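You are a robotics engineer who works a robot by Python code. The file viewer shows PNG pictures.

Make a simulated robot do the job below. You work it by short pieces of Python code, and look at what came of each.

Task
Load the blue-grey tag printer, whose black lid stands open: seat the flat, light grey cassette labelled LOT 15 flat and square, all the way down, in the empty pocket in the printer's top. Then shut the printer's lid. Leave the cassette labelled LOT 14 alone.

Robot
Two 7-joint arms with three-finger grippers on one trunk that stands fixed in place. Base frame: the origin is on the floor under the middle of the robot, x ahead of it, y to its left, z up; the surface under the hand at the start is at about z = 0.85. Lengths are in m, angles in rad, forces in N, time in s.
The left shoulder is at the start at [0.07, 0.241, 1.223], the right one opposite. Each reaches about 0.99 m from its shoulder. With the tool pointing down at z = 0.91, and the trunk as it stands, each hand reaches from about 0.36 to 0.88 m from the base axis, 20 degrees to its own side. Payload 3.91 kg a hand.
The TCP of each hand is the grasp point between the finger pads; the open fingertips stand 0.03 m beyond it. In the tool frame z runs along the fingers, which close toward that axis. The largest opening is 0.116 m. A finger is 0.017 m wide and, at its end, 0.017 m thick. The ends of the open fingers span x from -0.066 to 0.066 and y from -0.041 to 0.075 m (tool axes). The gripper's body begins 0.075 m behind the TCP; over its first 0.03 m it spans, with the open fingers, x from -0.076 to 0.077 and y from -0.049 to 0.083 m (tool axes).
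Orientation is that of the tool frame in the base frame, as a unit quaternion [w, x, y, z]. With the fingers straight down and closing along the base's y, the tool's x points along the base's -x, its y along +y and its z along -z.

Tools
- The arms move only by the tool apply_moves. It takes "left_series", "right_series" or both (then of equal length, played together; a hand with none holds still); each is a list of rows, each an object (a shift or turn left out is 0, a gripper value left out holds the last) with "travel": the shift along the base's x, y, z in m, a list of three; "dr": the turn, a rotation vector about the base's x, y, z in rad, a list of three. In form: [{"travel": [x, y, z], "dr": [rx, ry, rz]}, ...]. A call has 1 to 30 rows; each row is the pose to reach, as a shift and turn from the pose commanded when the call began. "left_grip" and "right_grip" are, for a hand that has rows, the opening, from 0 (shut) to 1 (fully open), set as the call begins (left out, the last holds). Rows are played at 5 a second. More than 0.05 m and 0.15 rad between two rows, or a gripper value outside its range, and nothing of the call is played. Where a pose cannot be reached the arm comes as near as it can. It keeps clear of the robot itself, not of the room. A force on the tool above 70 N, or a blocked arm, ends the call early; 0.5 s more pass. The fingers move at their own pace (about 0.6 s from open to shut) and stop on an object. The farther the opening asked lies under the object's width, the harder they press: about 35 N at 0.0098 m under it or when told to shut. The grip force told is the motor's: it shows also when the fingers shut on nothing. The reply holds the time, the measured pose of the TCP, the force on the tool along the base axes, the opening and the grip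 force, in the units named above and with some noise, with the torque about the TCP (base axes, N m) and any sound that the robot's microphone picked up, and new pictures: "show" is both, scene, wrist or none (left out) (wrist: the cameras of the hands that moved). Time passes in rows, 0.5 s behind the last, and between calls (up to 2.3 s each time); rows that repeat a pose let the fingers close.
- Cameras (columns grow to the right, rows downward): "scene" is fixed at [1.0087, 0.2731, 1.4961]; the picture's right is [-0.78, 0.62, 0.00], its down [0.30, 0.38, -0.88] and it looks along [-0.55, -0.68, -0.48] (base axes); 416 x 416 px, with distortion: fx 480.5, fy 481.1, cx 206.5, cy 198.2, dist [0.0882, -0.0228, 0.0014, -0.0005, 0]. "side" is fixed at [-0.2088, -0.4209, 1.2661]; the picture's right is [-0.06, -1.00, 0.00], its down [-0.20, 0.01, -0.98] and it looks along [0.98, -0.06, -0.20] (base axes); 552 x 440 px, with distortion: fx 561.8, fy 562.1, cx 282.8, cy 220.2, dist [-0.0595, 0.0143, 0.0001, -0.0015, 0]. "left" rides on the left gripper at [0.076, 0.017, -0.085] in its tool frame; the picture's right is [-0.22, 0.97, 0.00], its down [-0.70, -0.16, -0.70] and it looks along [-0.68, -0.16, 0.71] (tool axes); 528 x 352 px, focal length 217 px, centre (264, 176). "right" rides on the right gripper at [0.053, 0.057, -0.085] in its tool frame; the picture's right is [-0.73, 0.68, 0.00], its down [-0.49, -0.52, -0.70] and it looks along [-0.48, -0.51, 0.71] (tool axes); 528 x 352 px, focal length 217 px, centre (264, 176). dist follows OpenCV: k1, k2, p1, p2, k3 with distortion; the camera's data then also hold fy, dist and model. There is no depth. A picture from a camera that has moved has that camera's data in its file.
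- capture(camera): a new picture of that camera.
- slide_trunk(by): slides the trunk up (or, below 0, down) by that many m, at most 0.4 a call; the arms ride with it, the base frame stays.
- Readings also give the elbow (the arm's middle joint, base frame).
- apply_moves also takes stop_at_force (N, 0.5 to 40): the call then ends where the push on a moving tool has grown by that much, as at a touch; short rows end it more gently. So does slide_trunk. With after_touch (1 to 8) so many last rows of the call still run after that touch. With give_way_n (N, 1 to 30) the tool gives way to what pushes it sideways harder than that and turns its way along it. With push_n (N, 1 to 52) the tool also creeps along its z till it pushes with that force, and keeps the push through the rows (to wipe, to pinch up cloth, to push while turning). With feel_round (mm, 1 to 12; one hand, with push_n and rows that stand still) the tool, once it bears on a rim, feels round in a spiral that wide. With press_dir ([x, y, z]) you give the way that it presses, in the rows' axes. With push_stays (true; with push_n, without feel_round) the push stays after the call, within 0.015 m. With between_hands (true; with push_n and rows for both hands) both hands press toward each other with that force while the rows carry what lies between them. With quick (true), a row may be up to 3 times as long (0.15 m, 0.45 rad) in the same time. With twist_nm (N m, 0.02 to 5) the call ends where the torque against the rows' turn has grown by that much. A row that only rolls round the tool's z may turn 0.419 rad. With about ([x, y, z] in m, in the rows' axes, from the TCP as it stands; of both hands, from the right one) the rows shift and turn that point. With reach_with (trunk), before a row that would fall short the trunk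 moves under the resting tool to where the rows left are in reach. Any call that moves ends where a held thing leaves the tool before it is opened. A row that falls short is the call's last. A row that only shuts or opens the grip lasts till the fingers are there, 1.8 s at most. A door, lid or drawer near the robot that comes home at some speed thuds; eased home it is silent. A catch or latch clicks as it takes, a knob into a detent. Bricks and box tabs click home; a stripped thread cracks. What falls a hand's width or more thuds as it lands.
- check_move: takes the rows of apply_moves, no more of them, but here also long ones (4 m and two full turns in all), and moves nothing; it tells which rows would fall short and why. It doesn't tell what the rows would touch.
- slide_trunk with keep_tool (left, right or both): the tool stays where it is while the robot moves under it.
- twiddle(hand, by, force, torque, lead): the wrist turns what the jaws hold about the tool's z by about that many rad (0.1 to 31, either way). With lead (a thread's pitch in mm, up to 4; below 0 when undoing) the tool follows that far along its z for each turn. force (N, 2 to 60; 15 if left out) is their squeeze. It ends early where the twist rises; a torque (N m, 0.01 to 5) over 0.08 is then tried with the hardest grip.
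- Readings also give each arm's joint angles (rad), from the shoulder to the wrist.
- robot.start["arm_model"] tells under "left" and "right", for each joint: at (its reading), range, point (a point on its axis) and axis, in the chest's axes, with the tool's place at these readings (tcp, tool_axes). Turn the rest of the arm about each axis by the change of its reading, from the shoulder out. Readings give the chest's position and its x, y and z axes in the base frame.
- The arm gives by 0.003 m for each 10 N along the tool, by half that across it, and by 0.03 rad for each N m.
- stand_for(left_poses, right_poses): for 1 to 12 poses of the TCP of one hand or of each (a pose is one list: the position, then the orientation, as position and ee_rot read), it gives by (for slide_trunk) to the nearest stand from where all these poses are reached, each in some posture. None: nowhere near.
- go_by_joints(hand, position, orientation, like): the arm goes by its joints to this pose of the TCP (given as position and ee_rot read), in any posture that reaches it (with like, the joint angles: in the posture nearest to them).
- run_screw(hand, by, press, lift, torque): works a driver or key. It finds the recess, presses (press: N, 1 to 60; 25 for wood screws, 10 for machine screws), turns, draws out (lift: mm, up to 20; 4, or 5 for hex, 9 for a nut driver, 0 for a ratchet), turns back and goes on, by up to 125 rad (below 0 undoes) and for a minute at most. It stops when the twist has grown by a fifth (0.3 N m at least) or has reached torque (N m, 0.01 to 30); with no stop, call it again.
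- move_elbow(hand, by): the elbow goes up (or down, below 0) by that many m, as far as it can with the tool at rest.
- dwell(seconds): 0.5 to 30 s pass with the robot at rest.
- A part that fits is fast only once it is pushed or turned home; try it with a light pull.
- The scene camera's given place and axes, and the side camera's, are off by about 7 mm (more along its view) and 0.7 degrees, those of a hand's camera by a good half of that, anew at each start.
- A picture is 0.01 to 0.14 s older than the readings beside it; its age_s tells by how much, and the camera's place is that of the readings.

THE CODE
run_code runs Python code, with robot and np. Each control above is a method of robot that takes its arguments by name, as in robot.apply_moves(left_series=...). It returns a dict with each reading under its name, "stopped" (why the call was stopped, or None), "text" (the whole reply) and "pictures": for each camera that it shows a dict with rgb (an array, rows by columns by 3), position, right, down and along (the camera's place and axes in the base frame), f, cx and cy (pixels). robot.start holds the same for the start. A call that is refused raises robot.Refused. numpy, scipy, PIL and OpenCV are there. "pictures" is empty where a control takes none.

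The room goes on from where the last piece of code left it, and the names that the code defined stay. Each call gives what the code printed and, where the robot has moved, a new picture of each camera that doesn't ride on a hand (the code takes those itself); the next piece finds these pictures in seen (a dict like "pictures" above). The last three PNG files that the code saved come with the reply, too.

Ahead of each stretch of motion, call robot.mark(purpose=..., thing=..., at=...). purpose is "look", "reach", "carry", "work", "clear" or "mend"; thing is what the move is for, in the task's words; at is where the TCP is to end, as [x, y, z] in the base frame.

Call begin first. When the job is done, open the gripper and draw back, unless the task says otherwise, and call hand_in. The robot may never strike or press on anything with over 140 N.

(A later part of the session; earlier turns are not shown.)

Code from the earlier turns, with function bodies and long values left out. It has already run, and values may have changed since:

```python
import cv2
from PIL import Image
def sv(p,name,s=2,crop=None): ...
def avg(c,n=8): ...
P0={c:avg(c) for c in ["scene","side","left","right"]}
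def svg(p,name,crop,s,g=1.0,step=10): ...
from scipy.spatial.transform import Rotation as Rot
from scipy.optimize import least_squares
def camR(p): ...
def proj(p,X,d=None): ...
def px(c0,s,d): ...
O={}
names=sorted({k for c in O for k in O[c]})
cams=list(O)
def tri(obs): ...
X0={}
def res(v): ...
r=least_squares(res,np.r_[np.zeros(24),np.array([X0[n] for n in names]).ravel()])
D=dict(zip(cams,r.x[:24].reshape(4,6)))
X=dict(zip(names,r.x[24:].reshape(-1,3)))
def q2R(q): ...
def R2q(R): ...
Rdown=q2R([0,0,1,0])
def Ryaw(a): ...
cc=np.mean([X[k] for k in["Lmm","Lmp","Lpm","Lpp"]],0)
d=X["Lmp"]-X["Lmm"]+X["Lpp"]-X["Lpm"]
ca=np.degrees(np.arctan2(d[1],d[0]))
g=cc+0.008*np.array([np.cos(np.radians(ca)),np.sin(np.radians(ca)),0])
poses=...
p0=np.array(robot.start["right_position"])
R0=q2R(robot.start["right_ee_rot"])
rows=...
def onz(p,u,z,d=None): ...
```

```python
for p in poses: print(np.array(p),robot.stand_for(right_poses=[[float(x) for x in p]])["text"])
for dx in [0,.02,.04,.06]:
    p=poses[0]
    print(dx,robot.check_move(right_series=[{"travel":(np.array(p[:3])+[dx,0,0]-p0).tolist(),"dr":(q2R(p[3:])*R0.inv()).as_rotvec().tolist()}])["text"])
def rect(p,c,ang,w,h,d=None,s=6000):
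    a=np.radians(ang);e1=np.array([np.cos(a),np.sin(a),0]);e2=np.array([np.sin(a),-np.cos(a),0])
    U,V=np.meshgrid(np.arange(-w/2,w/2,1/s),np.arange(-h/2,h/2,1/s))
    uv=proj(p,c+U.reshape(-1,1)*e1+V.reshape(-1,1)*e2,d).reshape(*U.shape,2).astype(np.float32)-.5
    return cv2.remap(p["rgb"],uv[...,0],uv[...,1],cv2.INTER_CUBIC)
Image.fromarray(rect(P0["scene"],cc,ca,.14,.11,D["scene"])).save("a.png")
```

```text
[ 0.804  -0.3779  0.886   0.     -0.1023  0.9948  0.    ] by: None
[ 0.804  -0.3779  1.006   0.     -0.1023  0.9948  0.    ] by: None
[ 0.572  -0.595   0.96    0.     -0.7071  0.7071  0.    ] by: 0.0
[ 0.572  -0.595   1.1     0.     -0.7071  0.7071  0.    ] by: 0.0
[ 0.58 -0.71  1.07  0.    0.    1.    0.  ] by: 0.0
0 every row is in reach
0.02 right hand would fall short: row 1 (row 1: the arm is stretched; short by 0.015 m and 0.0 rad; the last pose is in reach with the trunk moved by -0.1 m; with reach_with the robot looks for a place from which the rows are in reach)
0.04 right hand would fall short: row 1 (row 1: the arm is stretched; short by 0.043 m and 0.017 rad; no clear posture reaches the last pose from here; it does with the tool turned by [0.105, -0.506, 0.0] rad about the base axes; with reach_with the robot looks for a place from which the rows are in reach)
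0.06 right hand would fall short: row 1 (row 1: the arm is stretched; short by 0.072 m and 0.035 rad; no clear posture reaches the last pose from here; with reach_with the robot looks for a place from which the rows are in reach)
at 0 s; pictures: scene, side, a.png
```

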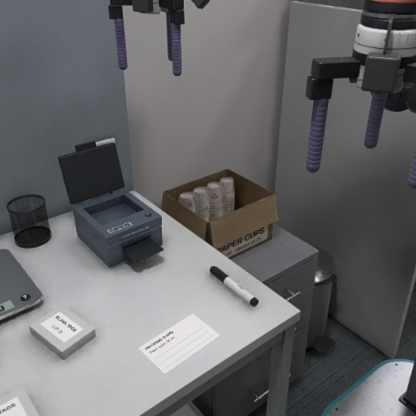

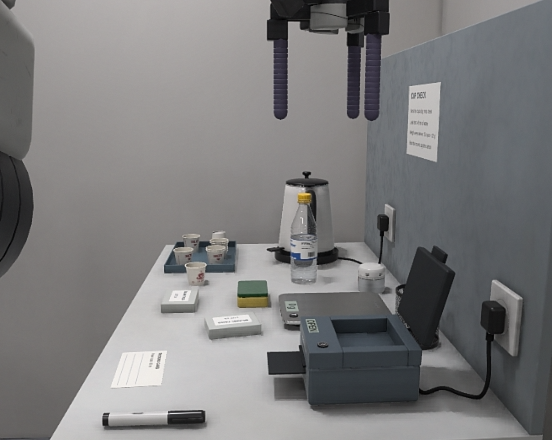

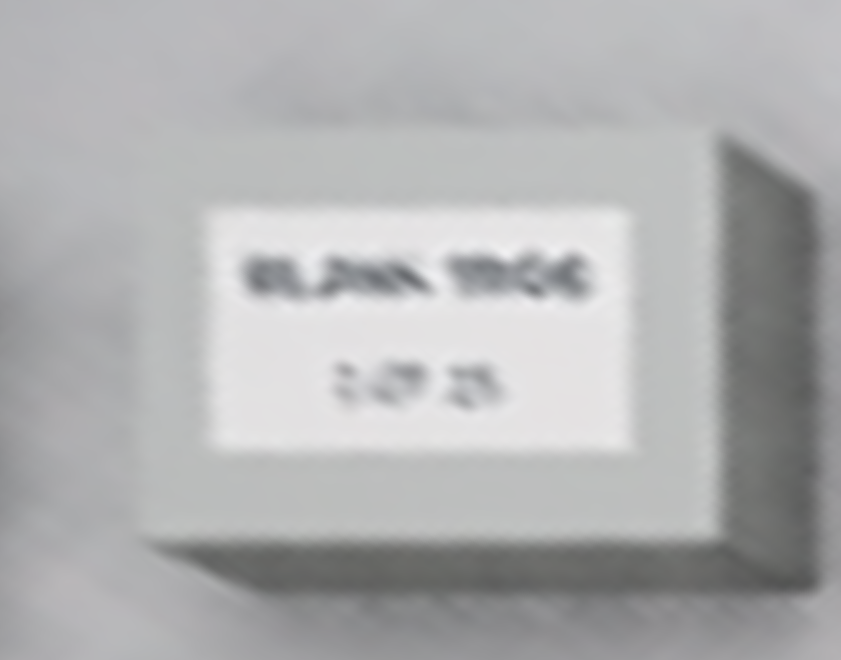

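```python
from scipy.interpolate import CubicSpline
from scipy.spatial.transform import Slerp
cmd={"p":p0.copy(),"R":R0}
def mkrows(ps,Rs): return [{"travel":(np.array(p)-cmd["p"]).tolist(),"dr":(R*cmd["R"].inv()).as_rotvec().tolist()} for p,R in zip(ps,Rs)]
def bez(pts,t):
    pts=[np.array(p,float) for p in pts]
    while len(pts)>1: pts=[a*(1-t)+b*t for a,b in zip(pts[:-1],pts[1:])]
    return pts[0]
def plan(ctrl,R1,v=.04,w=.12,rspan=(0,1),nmin=2):
    T=np.linspace(0,1,300);C=np.array([bez([cmd["p"]]+list(ctrl),t) for t in T])
    L=np.r_[0,np.cumsum(np.linalg.norm(np.diff(C,axis=0),axis=1))]+T*1e-9
    rv=(R1*cmd["R"].inv()).as_rotvec()
    for n in range(nmin,31):
        t=np.arange(n+1)/n;s=(1-np.cos(np.pi*t))/2*.7+.3*t
        ps=np.c_[[np.interp(s*L[-1],L,C[:,i]) for i in range(3)]].T
        f=np.clip((s-rspan[0])/(rspan[1]-rspan[0]),0,1)
        if np.linalg.norm(np.diff(ps,axis=0),axis=1).max()<=v and np.diff(f).max()*np.linalg.norm(rv)<=w: break
    return ps[1:],[Rot.from_rotvec(rv*x)*cmd["R"] for x in f[1:]]
def rep(r):
    print("stopped:",r["stopped"],"t",r["time"])
    for k in["right_position","right_ee_rot","right_contact_force","right_moment","right_gripper_width","right_grasp_force","right_joint angles","right_elbow","chest position"]: print(" ",k,r.get(k))
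    print("  err",np.array(r["right_position"])-cmd["p"],(q2R(r["right_ee_rot"])*cmd["R"].inv()).as_rotvec())
    for l in r["text"].split("\n"):
        if not l.startswith(("left_","right_","chest","trunk travel","time")): print("  >",l)
def play(ps,Rs,**k):
    r=robot.apply_moves(right_series=mkrows(ps,Rs),**k)
    if r["stopped"] is None: cmd["p"]=np.array(ps[-1]);cmd["R"]=Rs[-1]
    else: cmd["p"]=np.array(r["right_position"]);cmd["R"]=q2R(r["right_ee_rot"])
    rep(r);return r
hov=np.r_[g[:2],.945]
ps,Rs=plan([hov+[-.02,-.01,.16],hov],Ryaw(ca))
print(len(ps),robot.check_move(right_series=mkrows(ps,Rs))["text"])
robot.mark(purpose="reach",thing="cassette labelled LOT 15",at=g.tolist())
r=play(ps,Rs)
P1={c:avg(c) for c in ["scene","side","left","right"]}
sv(P1["right"],"a.png",2)
Image.fromarray(rect(P1["right"],cc,ca,.16,.13)).save("b.png")
```

```text
18 every row is in reach
stopped: None t 4.8
  right_position [0.8038, -0.3756, 0.9455]
  right_ee_rot [-0.001, -0.104, 0.995, 0.0]
  right_contact_force [-0.1, 0.1, 0.1]
  right_moment [0.05, -0.04, 0.0]
  right_gripper_width 0.1159
  right_grasp_force 0.2
  right_joint angles [1.813, 0.061, -0.391, 0.642, 0.803, -1.436, -0.093]
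  right_elbow [0.4347, -0.2752, 1.2824]
  chest position [0.006, -0.0014, 1.2241]
  err [-0.0002  0.0023  0.0005] [-0.0002  0.002   0.0033]
  > right joints allow a turn about the tool's z of: [3.142, -3.142]
at 5 s; pictures: scene, side, a.png, b.png
```

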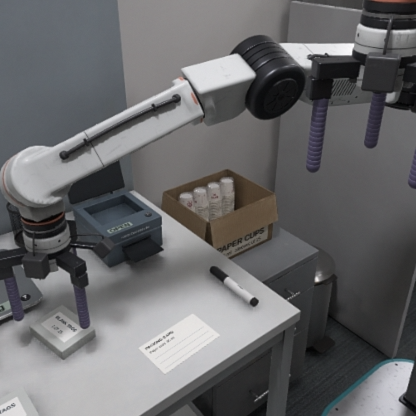

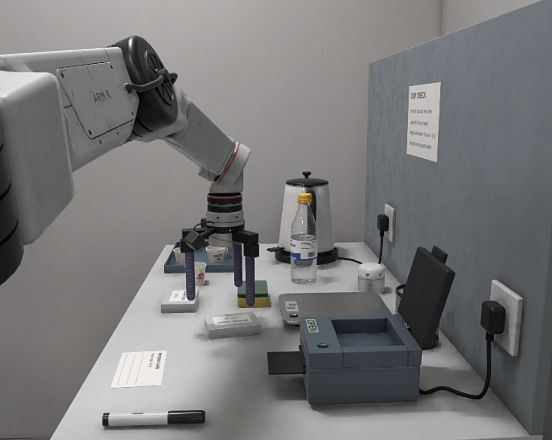

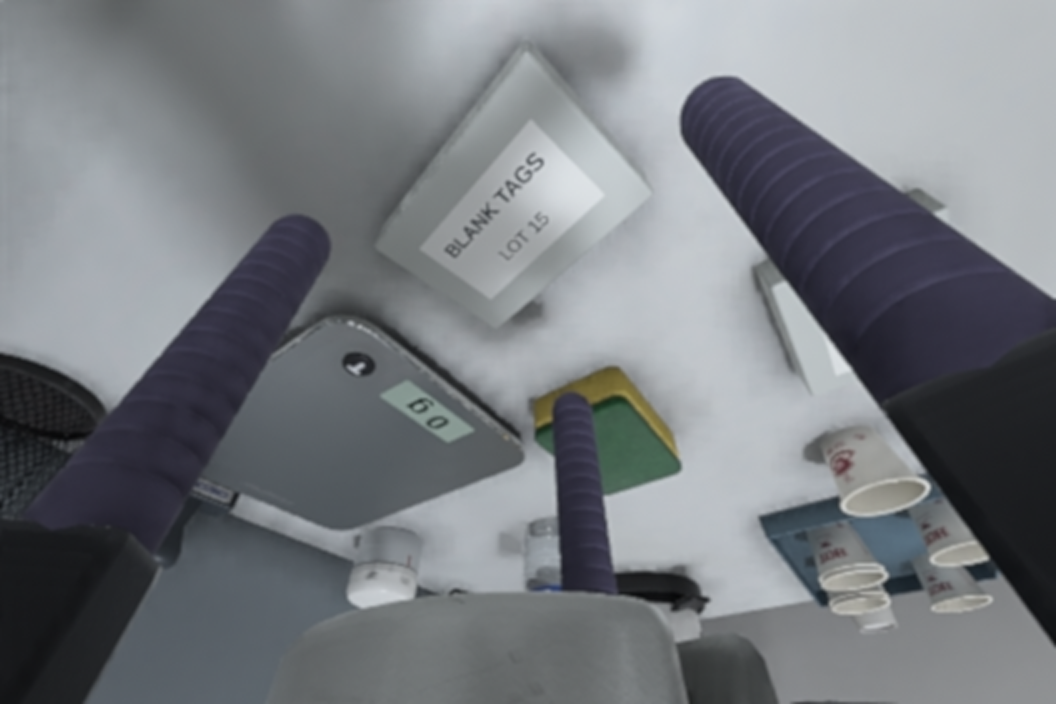

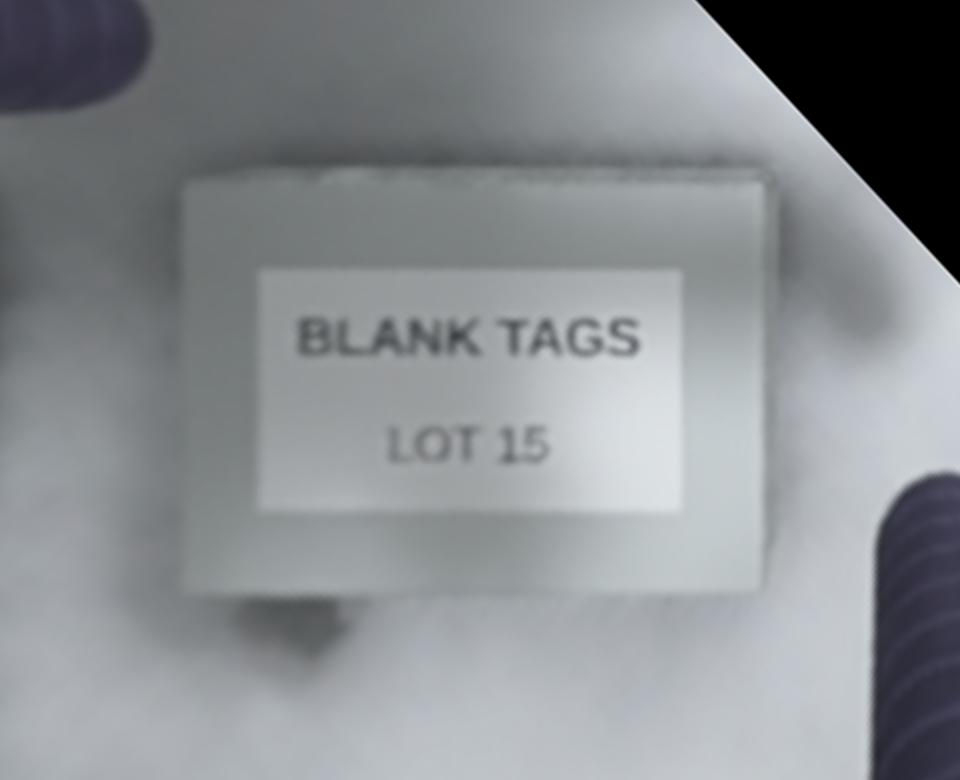

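```python
def state(n=8):
    rs=[robot.capture(camera="right") for i in range(n)]
    return rs
rs=state(2);print(rs[0].keys()); print({k:v for k,v in P1["right"].items() if k!="rgb"})
def fing(w=.116,z=.03-.0085):
    R=w/2+.0085
    return np.array([[0,R,z],[.8660254*R,-R/2,z],[-.8660254*R,-R/2,z]])
T0=(p0,R0);T1=(np.array(r["right_position"]),q2R(r["right_ee_rot"]))
def over(p,name,crop,s,pts=(),circ=(),lines=(),d=None,g=.7):
    im=p["rgb"][crop[1]:crop[3],crop[0]:crop[2]];im=(255*(im/255.)**g).astype(np.uint8)
    im=cv2.resize(im,None,fx=s,fy=s,interpolation=cv2.INTER_CUBIC)
    f=lambda x:tuple(((proj(p,x,d)[0]-crop[:2])*s).round().astype(int).tolist())
    for x in pts: cv2.circle(im,f(x),2,(255,0,0),-1)
    for c,rad in circ:
        v=c-p["position"];v/=np.linalg.norm(v);a=np.cross(v,[0,.3,1]);a/=np.linalg.norm(a);b=np.cross(v,a)
        for t in np.linspace(0,6.28,30): cv2.circle(im,f(c+rad*(a*np.cos(t)+b*np.sin(t))),1,(0,255,0),-1)
    for L in lines:
        for a,b in zip(L,list(L[1:])+[L[0]]): cv2.line(im,f(a),f(b),(255,0,0),1)
    Image.fromarray(im).save(name)
F1=T1[0]+T1[1].apply(fing())
over(P1["right"],"a.png",(110,10,400,230),4,circ=[(c,.0085) for c in F1])
over(P1["side"],"b.png",(165,265,285,345),9,circ=[(c,.0085) for c in F1],d=D["side"])
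over(P1["scene"],"c.png",(0,280,110,370),9,circ=[(c,.0085) for c in F1],d=D["scene"])
```

```text
dict_keys(['stopped', 'text', 'taken', 'pictures'])
{'position': array([ 0.74  , -0.3301,  1.0321]), 'right': array([ 0.5784,  0.8158, -0.0012]), 'down': array([ 0.5843, -0.4133,  0.6984]), 'along': array([ 0.5693, -0.4047, -0.7157]), 'f': 216.7, 'cx': 264.0, 'cy': 176.0, 'age_s': 0.092}
at 5 s; pictures: a.png, b.png, c.png
```

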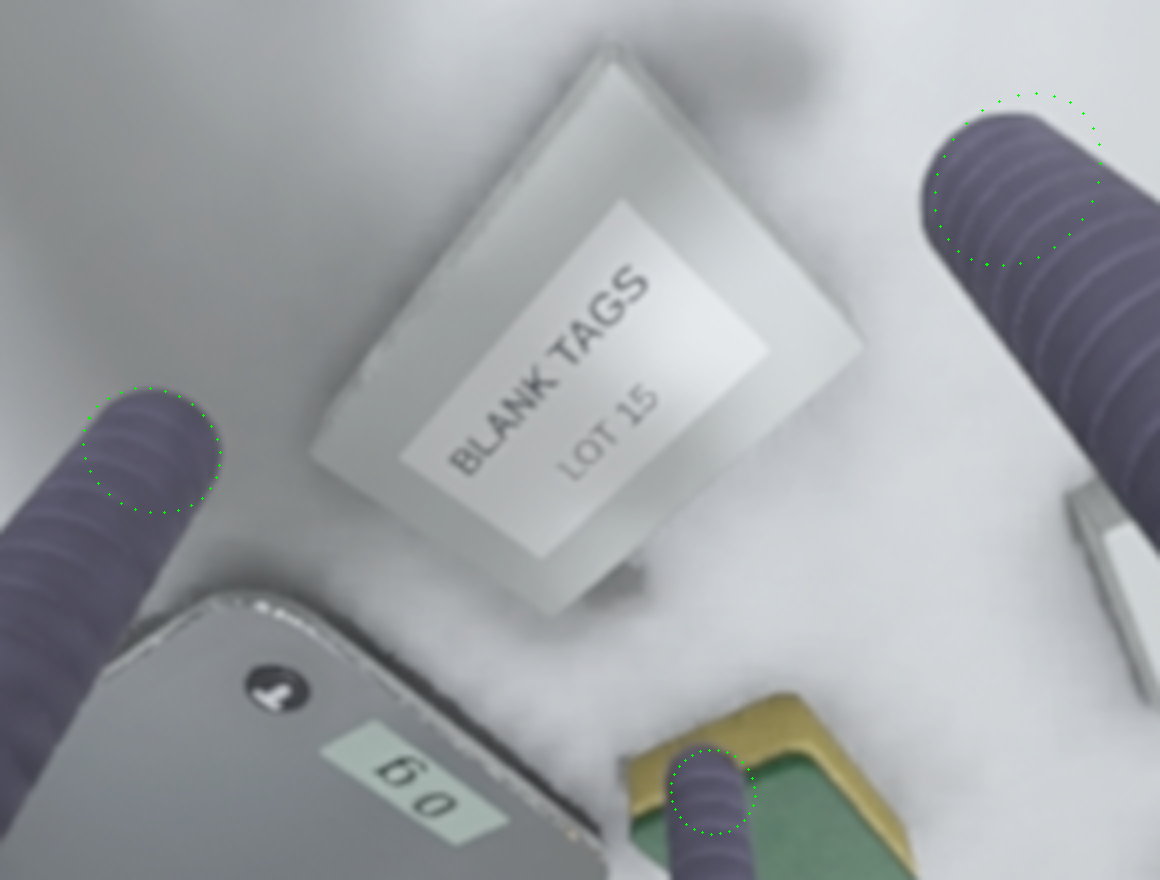

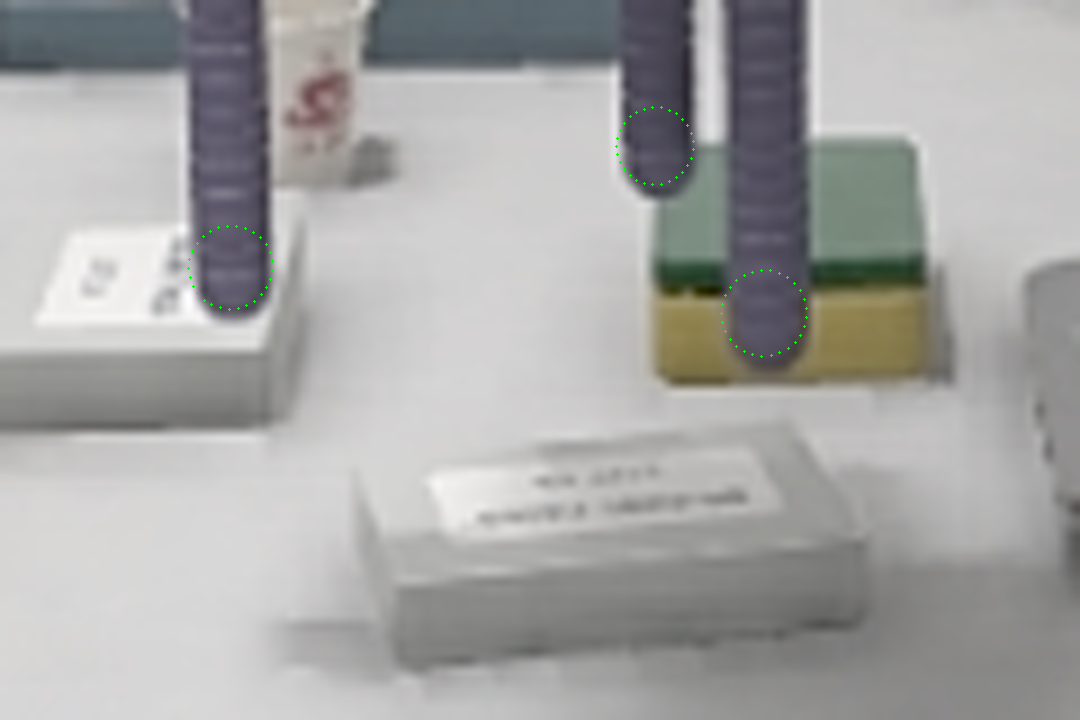

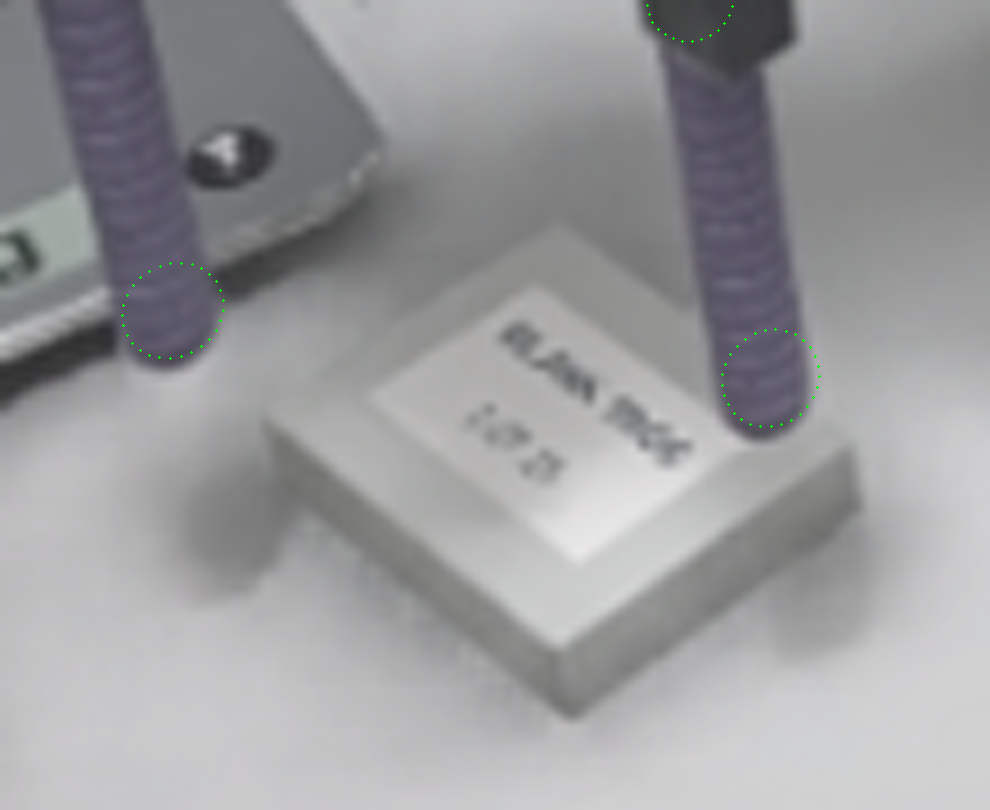

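```python
F0=T0[0]+T0[1].apply(fing()); FL=np.array(robot.start["left_position"])+q2R(robot.start["left_ee_rot"]).apply(fing())
K={**{f"a{i}":F0[i] for i in range(3)},**{f"b{i}":F1[i] for i in range(3)},**{f"l{i}":FL[i] for i in range(3)}}
O["scene"].pop("fmm",None)
V=[(c,P0[c],dict(O[c])) for c in cams]
V+=[("side",P0["side"],{**px((165,265),9,dict(b0=(231,280),b1=(768,329),b2=(658,160))),**px((250,0),7,dict(a0=(214,786),a1=(851,794),a2=(721,788)))}),
 ("scene",P0["scene"],{**px((0,280),9,dict(b0=(763,394),b2=(165,322),cmm=(557,222),sb=(230,155))),**px((290,0),6,dict(l2=(137,994),l1=(483,852))),**px((0,0),3,dict(a2=(368,196),a0=(531,213)))}),
 ("right",P1["right"],px((110,10),4,dict(b0=(1003,198),b1=(152,451),b2=(709,788),Lmm=(398,458),Lmp=(622,198),Lpp=(771,351),Lpm=(541,559),cmm=(308,456),cmp=(613,58),cpp=(866,346),cpm=(552,617),sb=(277,689))))]
def BA():
    global D,X
    names=sorted({k for v in V for k in v[2] if k not in K})
    X0=[X[n] if n in X else tri([(p,o[n],D[c]) for c,p,o in V if n in o])[0] for n in names]
    def res(v):
        Dd=v[:24].reshape(4,6);Xx={**dict(zip(names,v[24:].reshape(-1,3))),**K};r=[]
        for c,p,o in V: r.append((proj(p,np.array([Xx[k] for k in o]),Dd[cams.index(c)])-np.array(list(o.values()))).ravel()/0.5)
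        for i,c in enumerate(cams): r.append(Dd[i]/((1 if c in("scene","side") else .55)*np.array([.004,.004,.006,.007,.007,.007])))
        return np.concatenate(r)
    s=least_squares(res,np.r_[np.zeros(24),np.ravel(X0)],loss="soft_l1")
    D=dict(zip(cams,s.x[:24].reshape(4,6)));X=dict(zip(names,s.x[24:].reshape(-1,3)))
    print(D,np.sqrt(np.mean(s.fun**2)))
    for n in names: print(n,X[n])
    for c,p,o in V:
        for k in o:
            e=proj(p,{**X,**K}[k],D[c])[0]-o[k]
            if np.linalg.norm(e)>1: print("res",c,k,e)
BA()
```

```text
{'scene': array([ 0.0076, -0.0031, -0.0037,  0.0131,  0.0008,  0.0022]), 'side': array([-0.0019,  0.0015,  0.0008, -0.0019, -0.0034, -0.0018]), 'right': array([-0.0007, -0.0005, -0.0024,  0.0041, -0.0094,  0.0004]), 'left': array([-0.0017, -0.0001, -0.0013,  0.0005,  0.0085, -0.003 ])} 0.6430073269824861
Lmm [ 0.7924 -0.4232  0.8707]
Lmp [ 0.778  -0.3552  0.8703]
Lpm [ 0.8316 -0.4156  0.8699]
Lpp [ 0.8172 -0.3468  0.8705]
Mmm [ 0.9156 -0.2906  0.8703]
Mmp [ 0.917  -0.25    0.8701]
Mpm [ 0.9899 -0.2901  0.8696]
Mpp [ 0.991  -0.2493  0.8689]
bmp [ 0.7609 -0.345   0.8502]
bpp [ 0.8279 -0.3307  0.8499]
btn [ 0.5322 -0.5221  0.936 ]
cmm [ 0.7813 -0.4394  0.8692]
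cmp [ 0.761  -0.345   0.8688]
cpm [ 0.8483 -0.4252  0.8687]
cpp [ 0.8279 -0.3313  0.8683]
fpm [ 0.6322 -0.6386  0.9102]
lm [ 0.511  -0.6897  1.0465]
lp [ 0.6486 -0.6895  1.0457]
pmm [ 0.5277 -0.6389  0.9332]
pmp [ 0.5273 -0.5478  0.9326]
ppm [ 0.6325 -0.639   0.9332]
ppp [ 0.6315 -0.5484  0.9326]
sb [ 0.8256 -0.5029  0.869 ]
tabm [ 0.556  -0.7021  1.0575]
tabp [ 0.6049 -0.7005  1.0587]
tmm [ 0.5115 -0.6588  0.9326]
tmp [ 0.5116 -0.5003  0.932 ]
tpm [ 0.6492 -0.6596  0.932 ]
tpp [ 0.6486 -0.5012  0.9329]
trm [ 0.5449 -0.4458  0.8871]
trp [ 0.6162 -0.4454  0.887 ]
res scene lm [ 0.0881 -1.0617]
res right tpm [-1.2225  0.1865]
res right lp [0.2602 1.4795]
res right b1 [1.1253 0.7357]
at 5 s; pictures: none, as the robot has not moved
```

```python
cc=np.array([.8047,-.3852,.869]);ca=101.8
g=cc+0.0065*np.array([np.cos(np.radians(ca)),np.sin(np.radians(ca)),0]); g[2]=0.8865
off=np.array([-0.0002,0.002,0.0004])
ps,Rs=plan([g-off],Ryaw(ca-.1),v=.018)
print(len(ps),robot.check_move(right_series=mkrows(ps,Rs))["text"])
robot.mark(purpose="reach",thing="cassette labelled LOT 15",at=g.tolist())
r=play(ps,Rs,right_grip=.9); print(g)
P2={c:avg(c,4) for c in ["scene","side","right"]}
T2=(np.array(r["right_position"]),q2R(r["right_ee_rot"]));F2=T2[0]+T2[1].apply(fing(r["right_gripper_width"]))
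over(P2["right"],"a.png",(64,0,464,300),3,circ=[(c,.0085) for c in F2],d=D["right"],pts=[X[k] for k in X if k[0] in "cL"])
over(P2["side"],"b.png",(165,275,285,355),9,circ=[(c,.0085) for c in F2],d=D["side"])
```

```text
5 every row is in reach
stopped: None t 6.2
  right_position [0.8038, -0.3797, 0.8871]
  right_ee_rot [-0.002, -0.103, 0.995, 0.0]
  right_contact_force [-0.2, -0.3, -0.2]
  right_moment [-0.01, 0.02, -0.02]
  right_gripper_width 0.104
  right_grasp_force 0.0
  right_joint angles [1.695, 0.084, -0.375, 0.557, 0.789, -1.389, -0.101]
  right_elbow [0.4384, -0.2841, 1.2376]
  chest position [0.0063, -0.0017, 1.2241]
  err [0.0002 0.0011 0.001 ] [-0.0004  0.004   0.0021]
  > right joints allow a turn about the tool's z of: [3.142, -2.967]
[ 0.8034 -0.3788  0.8865]
at 6 s; pictures: scene, side, a.png, b.png
```

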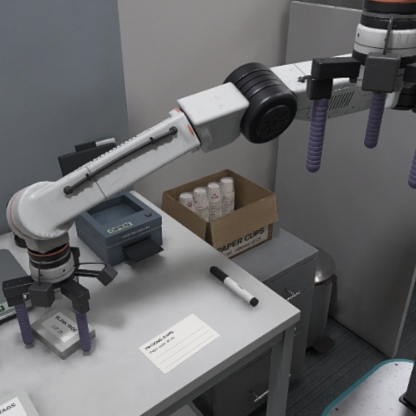

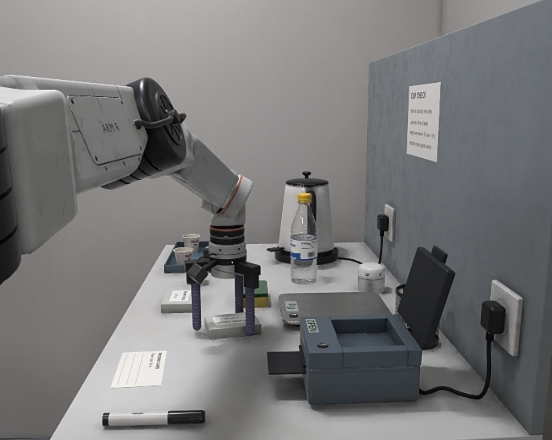

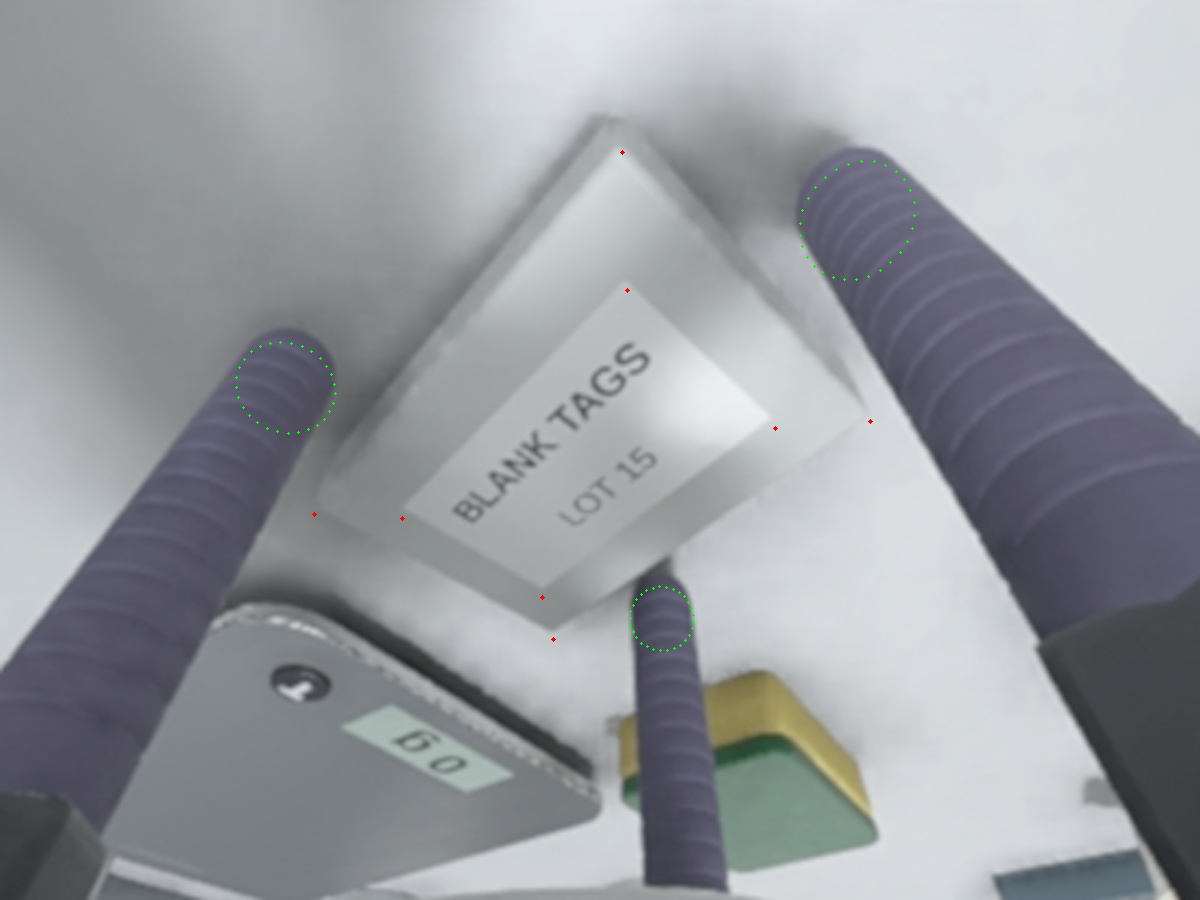

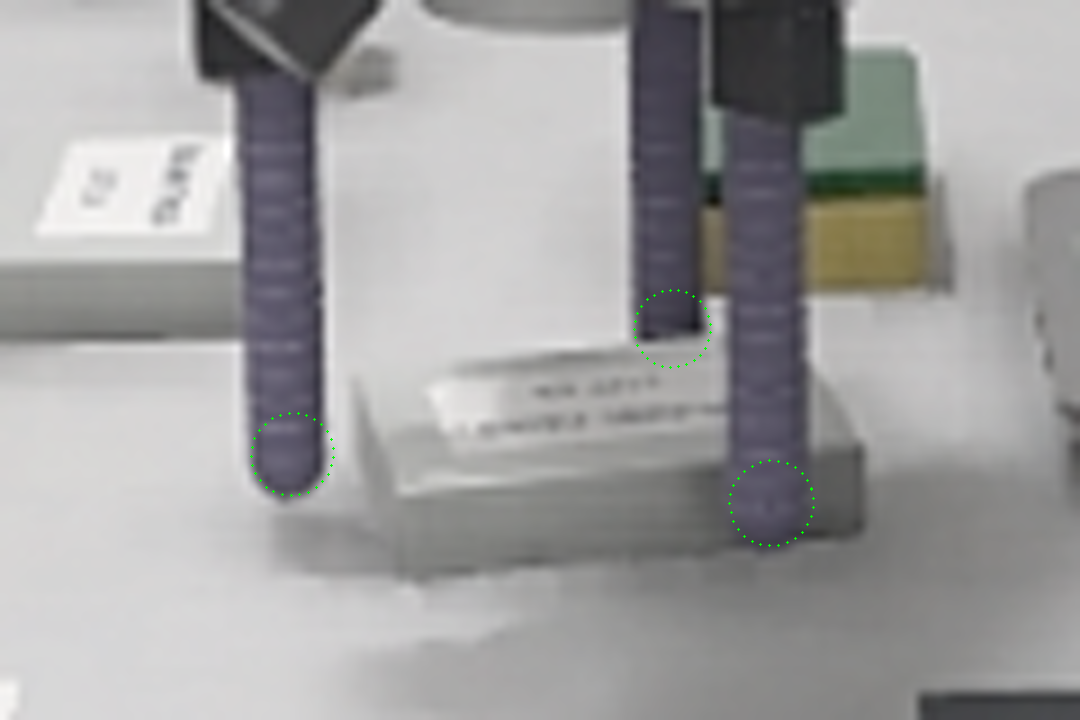

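```python
for P,T in[(P0,T0),(P1,T1),(P2,T2)]:
    p=P["right"];print(T[1].inv().apply(p["position"]-T[0]),T[1].inv().apply(camR(p)).ravel(),p["f"],p["cx"],p["cy"])
over(P1["right"],"a.png",(64,0,464,300),3,circ=[(c,.0085) for c in F1],d=D["right"],pts=[X[k] for k in X if k[0] in "cL"])
p=robot.capture(camera="right")["pictures"]["right"];print({k:v for k,v in p.items() if k!="rgb"})
over(p,"b.png",(64,0,464,300),3,circ=[(c,.0085) for c in F2],d=D["right"],pts=[X[k] for k in X if k[0] in "cL"])
```

```text
[ 0.054   0.0581 -0.0866] [-0.7308  0.6826  0.002  -0.4888 -0.5213 -0.6996 -0.4765 -0.5122  0.7146] 216.7 264.0 176.0
[ 0.0532  0.0577 -0.0865] [-0.7346  0.6785 -0.0001 -0.4848 -0.525  -0.6995 -0.4747 -0.5138  0.7146] 216.7 264.0 176.0
[ 0.0539  0.0588 -0.0847] [-0.7327  0.6806  0.0013 -0.4879 -0.524  -0.6981 -0.4744 -0.5121  0.716 ] 216.7 264.0 176.0
{'position': array([ 0.7393, -0.3332,  0.972 ]), 'right': array([ 0.5777,  0.8162, -0.0039]), 'down': array([ 0.5877, -0.4126,  0.696 ]), 'along': array([ 0.5664, -0.4044, -0.7181]), 'f': 216.7, 'cx': 264.0, 'cy': 176.0, 'age_s': 0.088}
at 6 s; pictures: a.png, b.png
```

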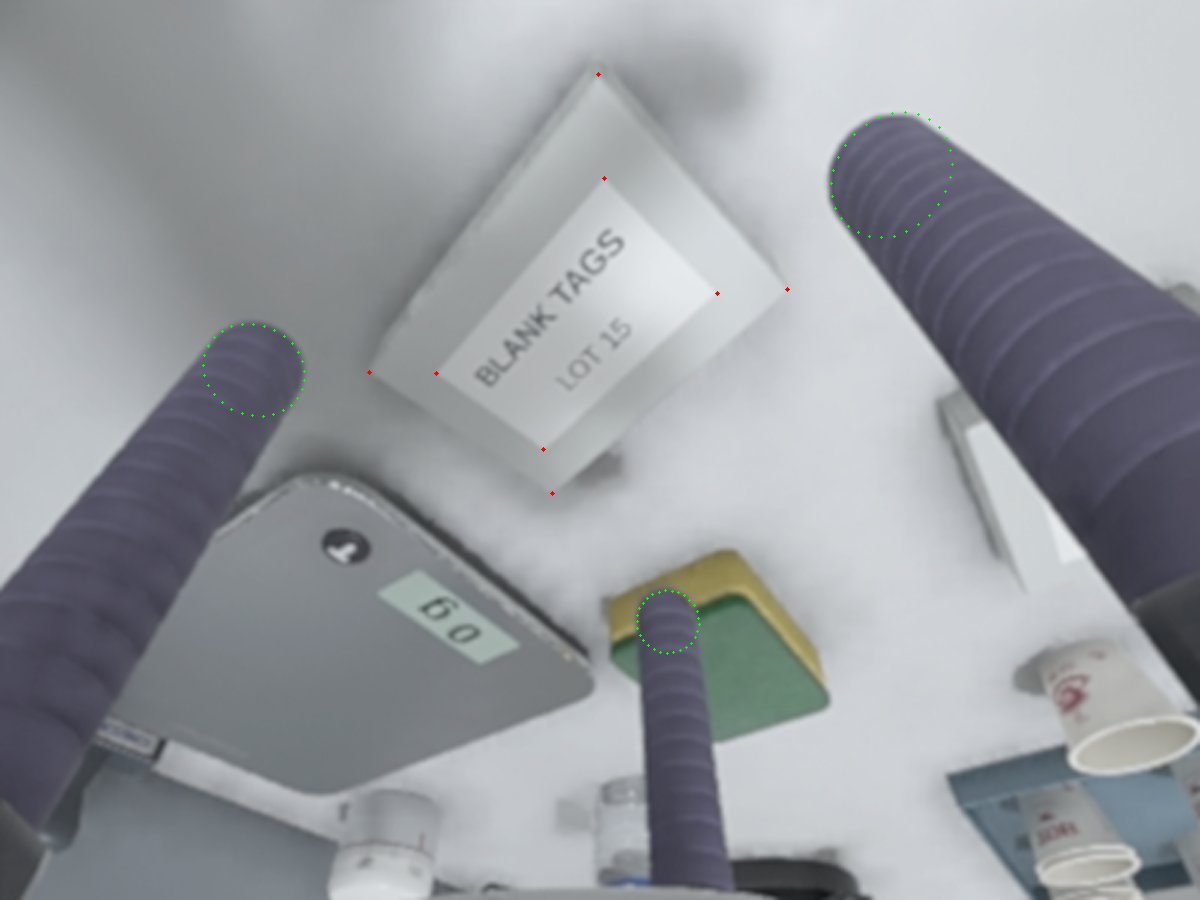

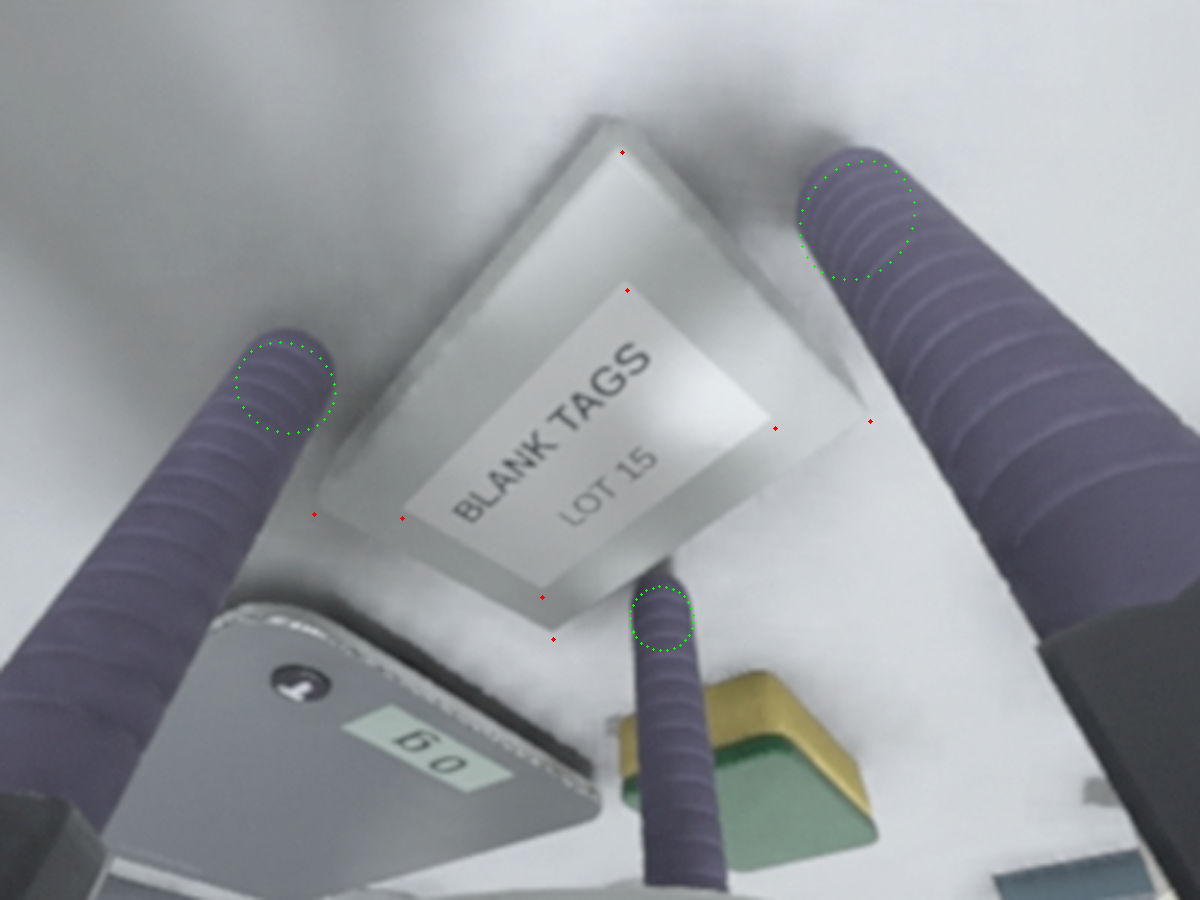

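```python
robot.mark(purpose="reach",thing="cassette labelled LOT 15",at=g.tolist())
r=play([cmd["p"]],[cmd["R"]],right_grip=.615)
P3={c:avg(c,2) for c in ["scene","side","right"]}
# hand camera in the tool frame, as calibrated in view 1
def toolcam(p):
    q=dict(p);q["position"]=T1[1].inv().apply(P1["right"]["position"]-T1[0])
    q["right"],q["down"],q["along"]=T1[1].inv().apply(camR(P1["right"]));return q
def worldcam(p,T):
    q=toolcam(p);q["position"]=T[0]+T[1].apply(q["position"])
    for k in["right","down","along"]: q[k]=T[1].apply(q[k])
    return q
over(worldcam(P3["right"],T2),"a.png",(64,0,464,300),3,circ=[(c,.0085) for c in T2[0]+T2[1].apply(fing(r["right_gripper_width"]))],d=D["right"],pts=[X[k] for k in X if k[0] in "cL"])
```

```text
stopped: None t 7.0
  right_position [0.8027, -0.3774, 0.8888]
  right_ee_rot [0.0, -0.102, 0.995, -0.001]
  right_contact_force [-1.1, 0.1, 0.3]
  right_moment [-0.12, 0.02, 0.0]
  right_gripper_width 0.0821
  right_grasp_force 35.0
  right_joint angles [1.698, 0.08, -0.377, 0.562, 0.785, -1.382, -0.103]
  right_elbow [0.4371, -0.2845, 1.2385]
  chest position [0.0062, -0.0016, 1.2241]
  err [-0.0009  0.0034  0.0027] [-0.002  -0.0002  0.0001]
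  > right joints allow a turn about the tool's z of: [3.142, -2.967]
at 7 s; pictures: scene, side, a.png
```

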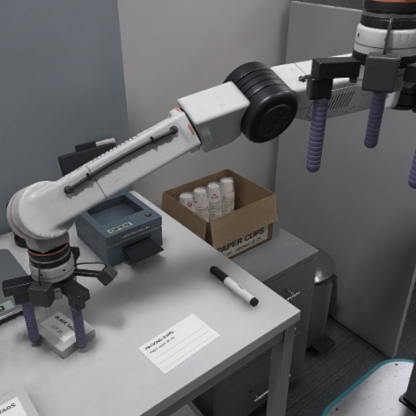

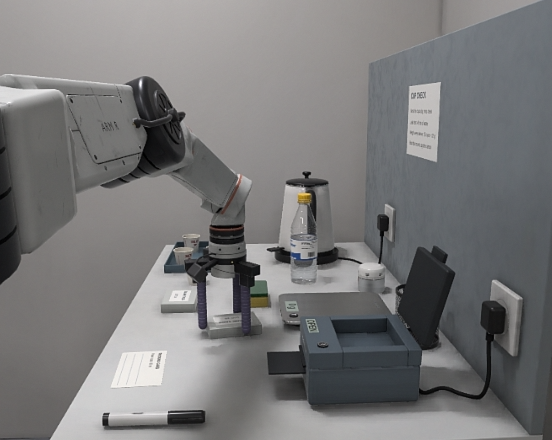

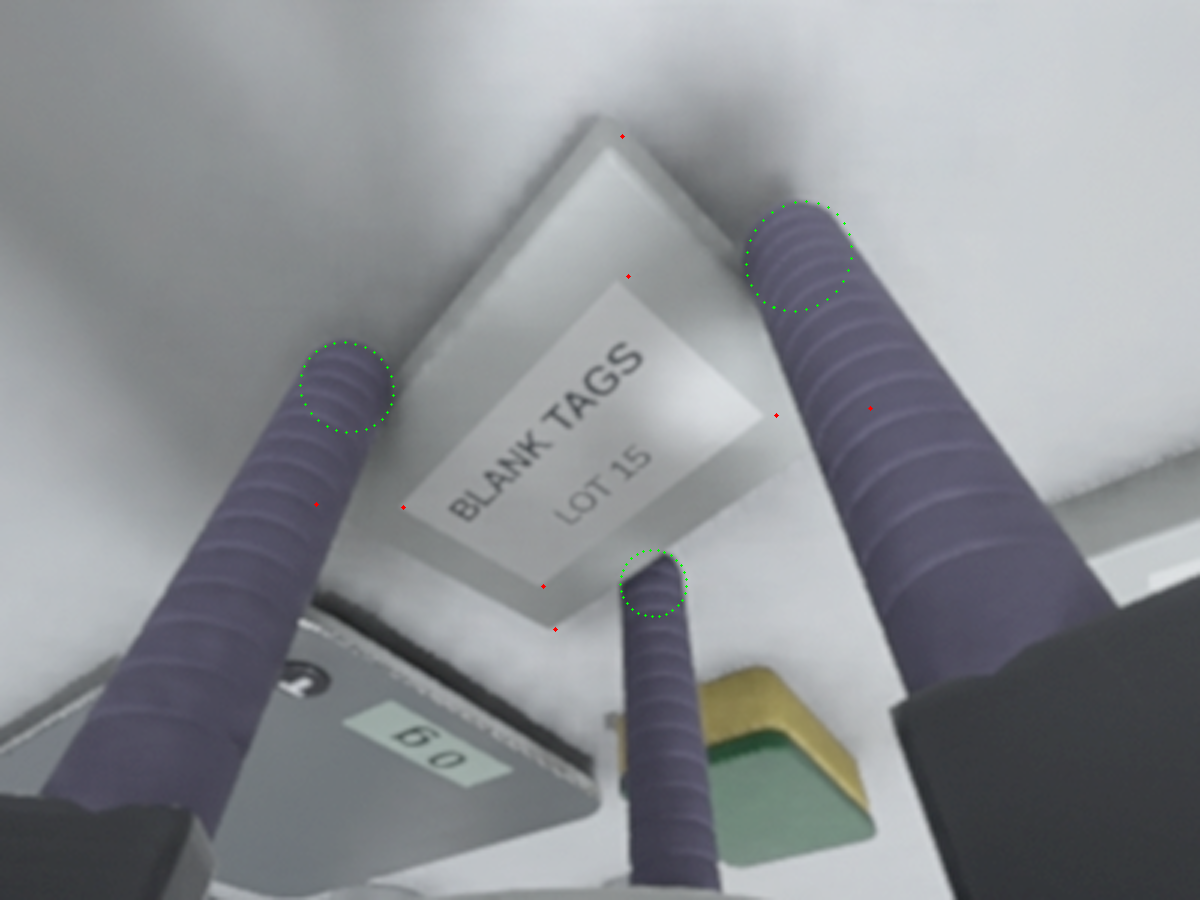

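```python
pc=np.mean([X[k] for k in["pmm","pmp","ppm","ppp"]],0);print(pc)
hov=np.array([pc[0]-.0068,pc[1]-.001,1.0])
ps,Rs=plan([cmd["p"]+[0,0,.15],[.63,-.53,1.07],hov],Ryaw(180),v=.035,w=.13,rspan=(.1,.9))
print(len(ps),robot.check_move(right_series=mkrows(ps,Rs))["text"])
robot.mark(purpose="carry",thing="cassette labelled LOT 15",at=[float(hov[0]),float(pc[1]),.964])
r=play(ps,Rs)
P4={c:avg(c,4) for c in ["scene","side","right","left"]}
T4=(np.array(r["right_position"]),q2R(r["right_ee_rot"]));F4=T4[0]+T4[1].apply(fing(r["right_gripper_width"]))
over(worldcam(P4["right"],T4),"a.png",(64,0,464,300),3,circ=[(c,.0085) for c in F4],d=D["right"],pts=[X[k] for k in X if k[0] in "ptf"])
over(P4["side"],"b.png",(270,150,480,370),5,circ=[(c,.0085) for c in F4],d=D["side"])
over(P4["scene"],"c.png",(40,90,190,270),6,circ=[(c,.0085) for c in F4],d=D["scene"])
```

```text
[ 0.5798 -0.5935  0.9329]
19 every row is in reach
stopped: None t 11.9
  right_position [0.5722, -0.5932, 1.0009]
  right_ee_rot [0.001, -0.707, 0.708, -0.001]
  right_contact_force [0.2, -0.2, -0.3]
  right_moment [-0.01, 0.0, 0.0]
  right_gripper_width 0.0821
  right_grasp_force 35.4
  right_joint angles [2.429, 0.403, -0.476, 1.473, 0.319, -1.007, -1.948]
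  right_elbow [0.3123, -0.4016, 1.4551]
  chest position [0.0056, -0.0029, 1.2219]
  err [-0.0008  0.0013  0.0009] [-0.     -0.0028 -0.0014]
  > right joints allow a turn about the tool's z of: [5.236, -1.92]
at 12 s; pictures: scene, side, a.png, b.png, c.png
```

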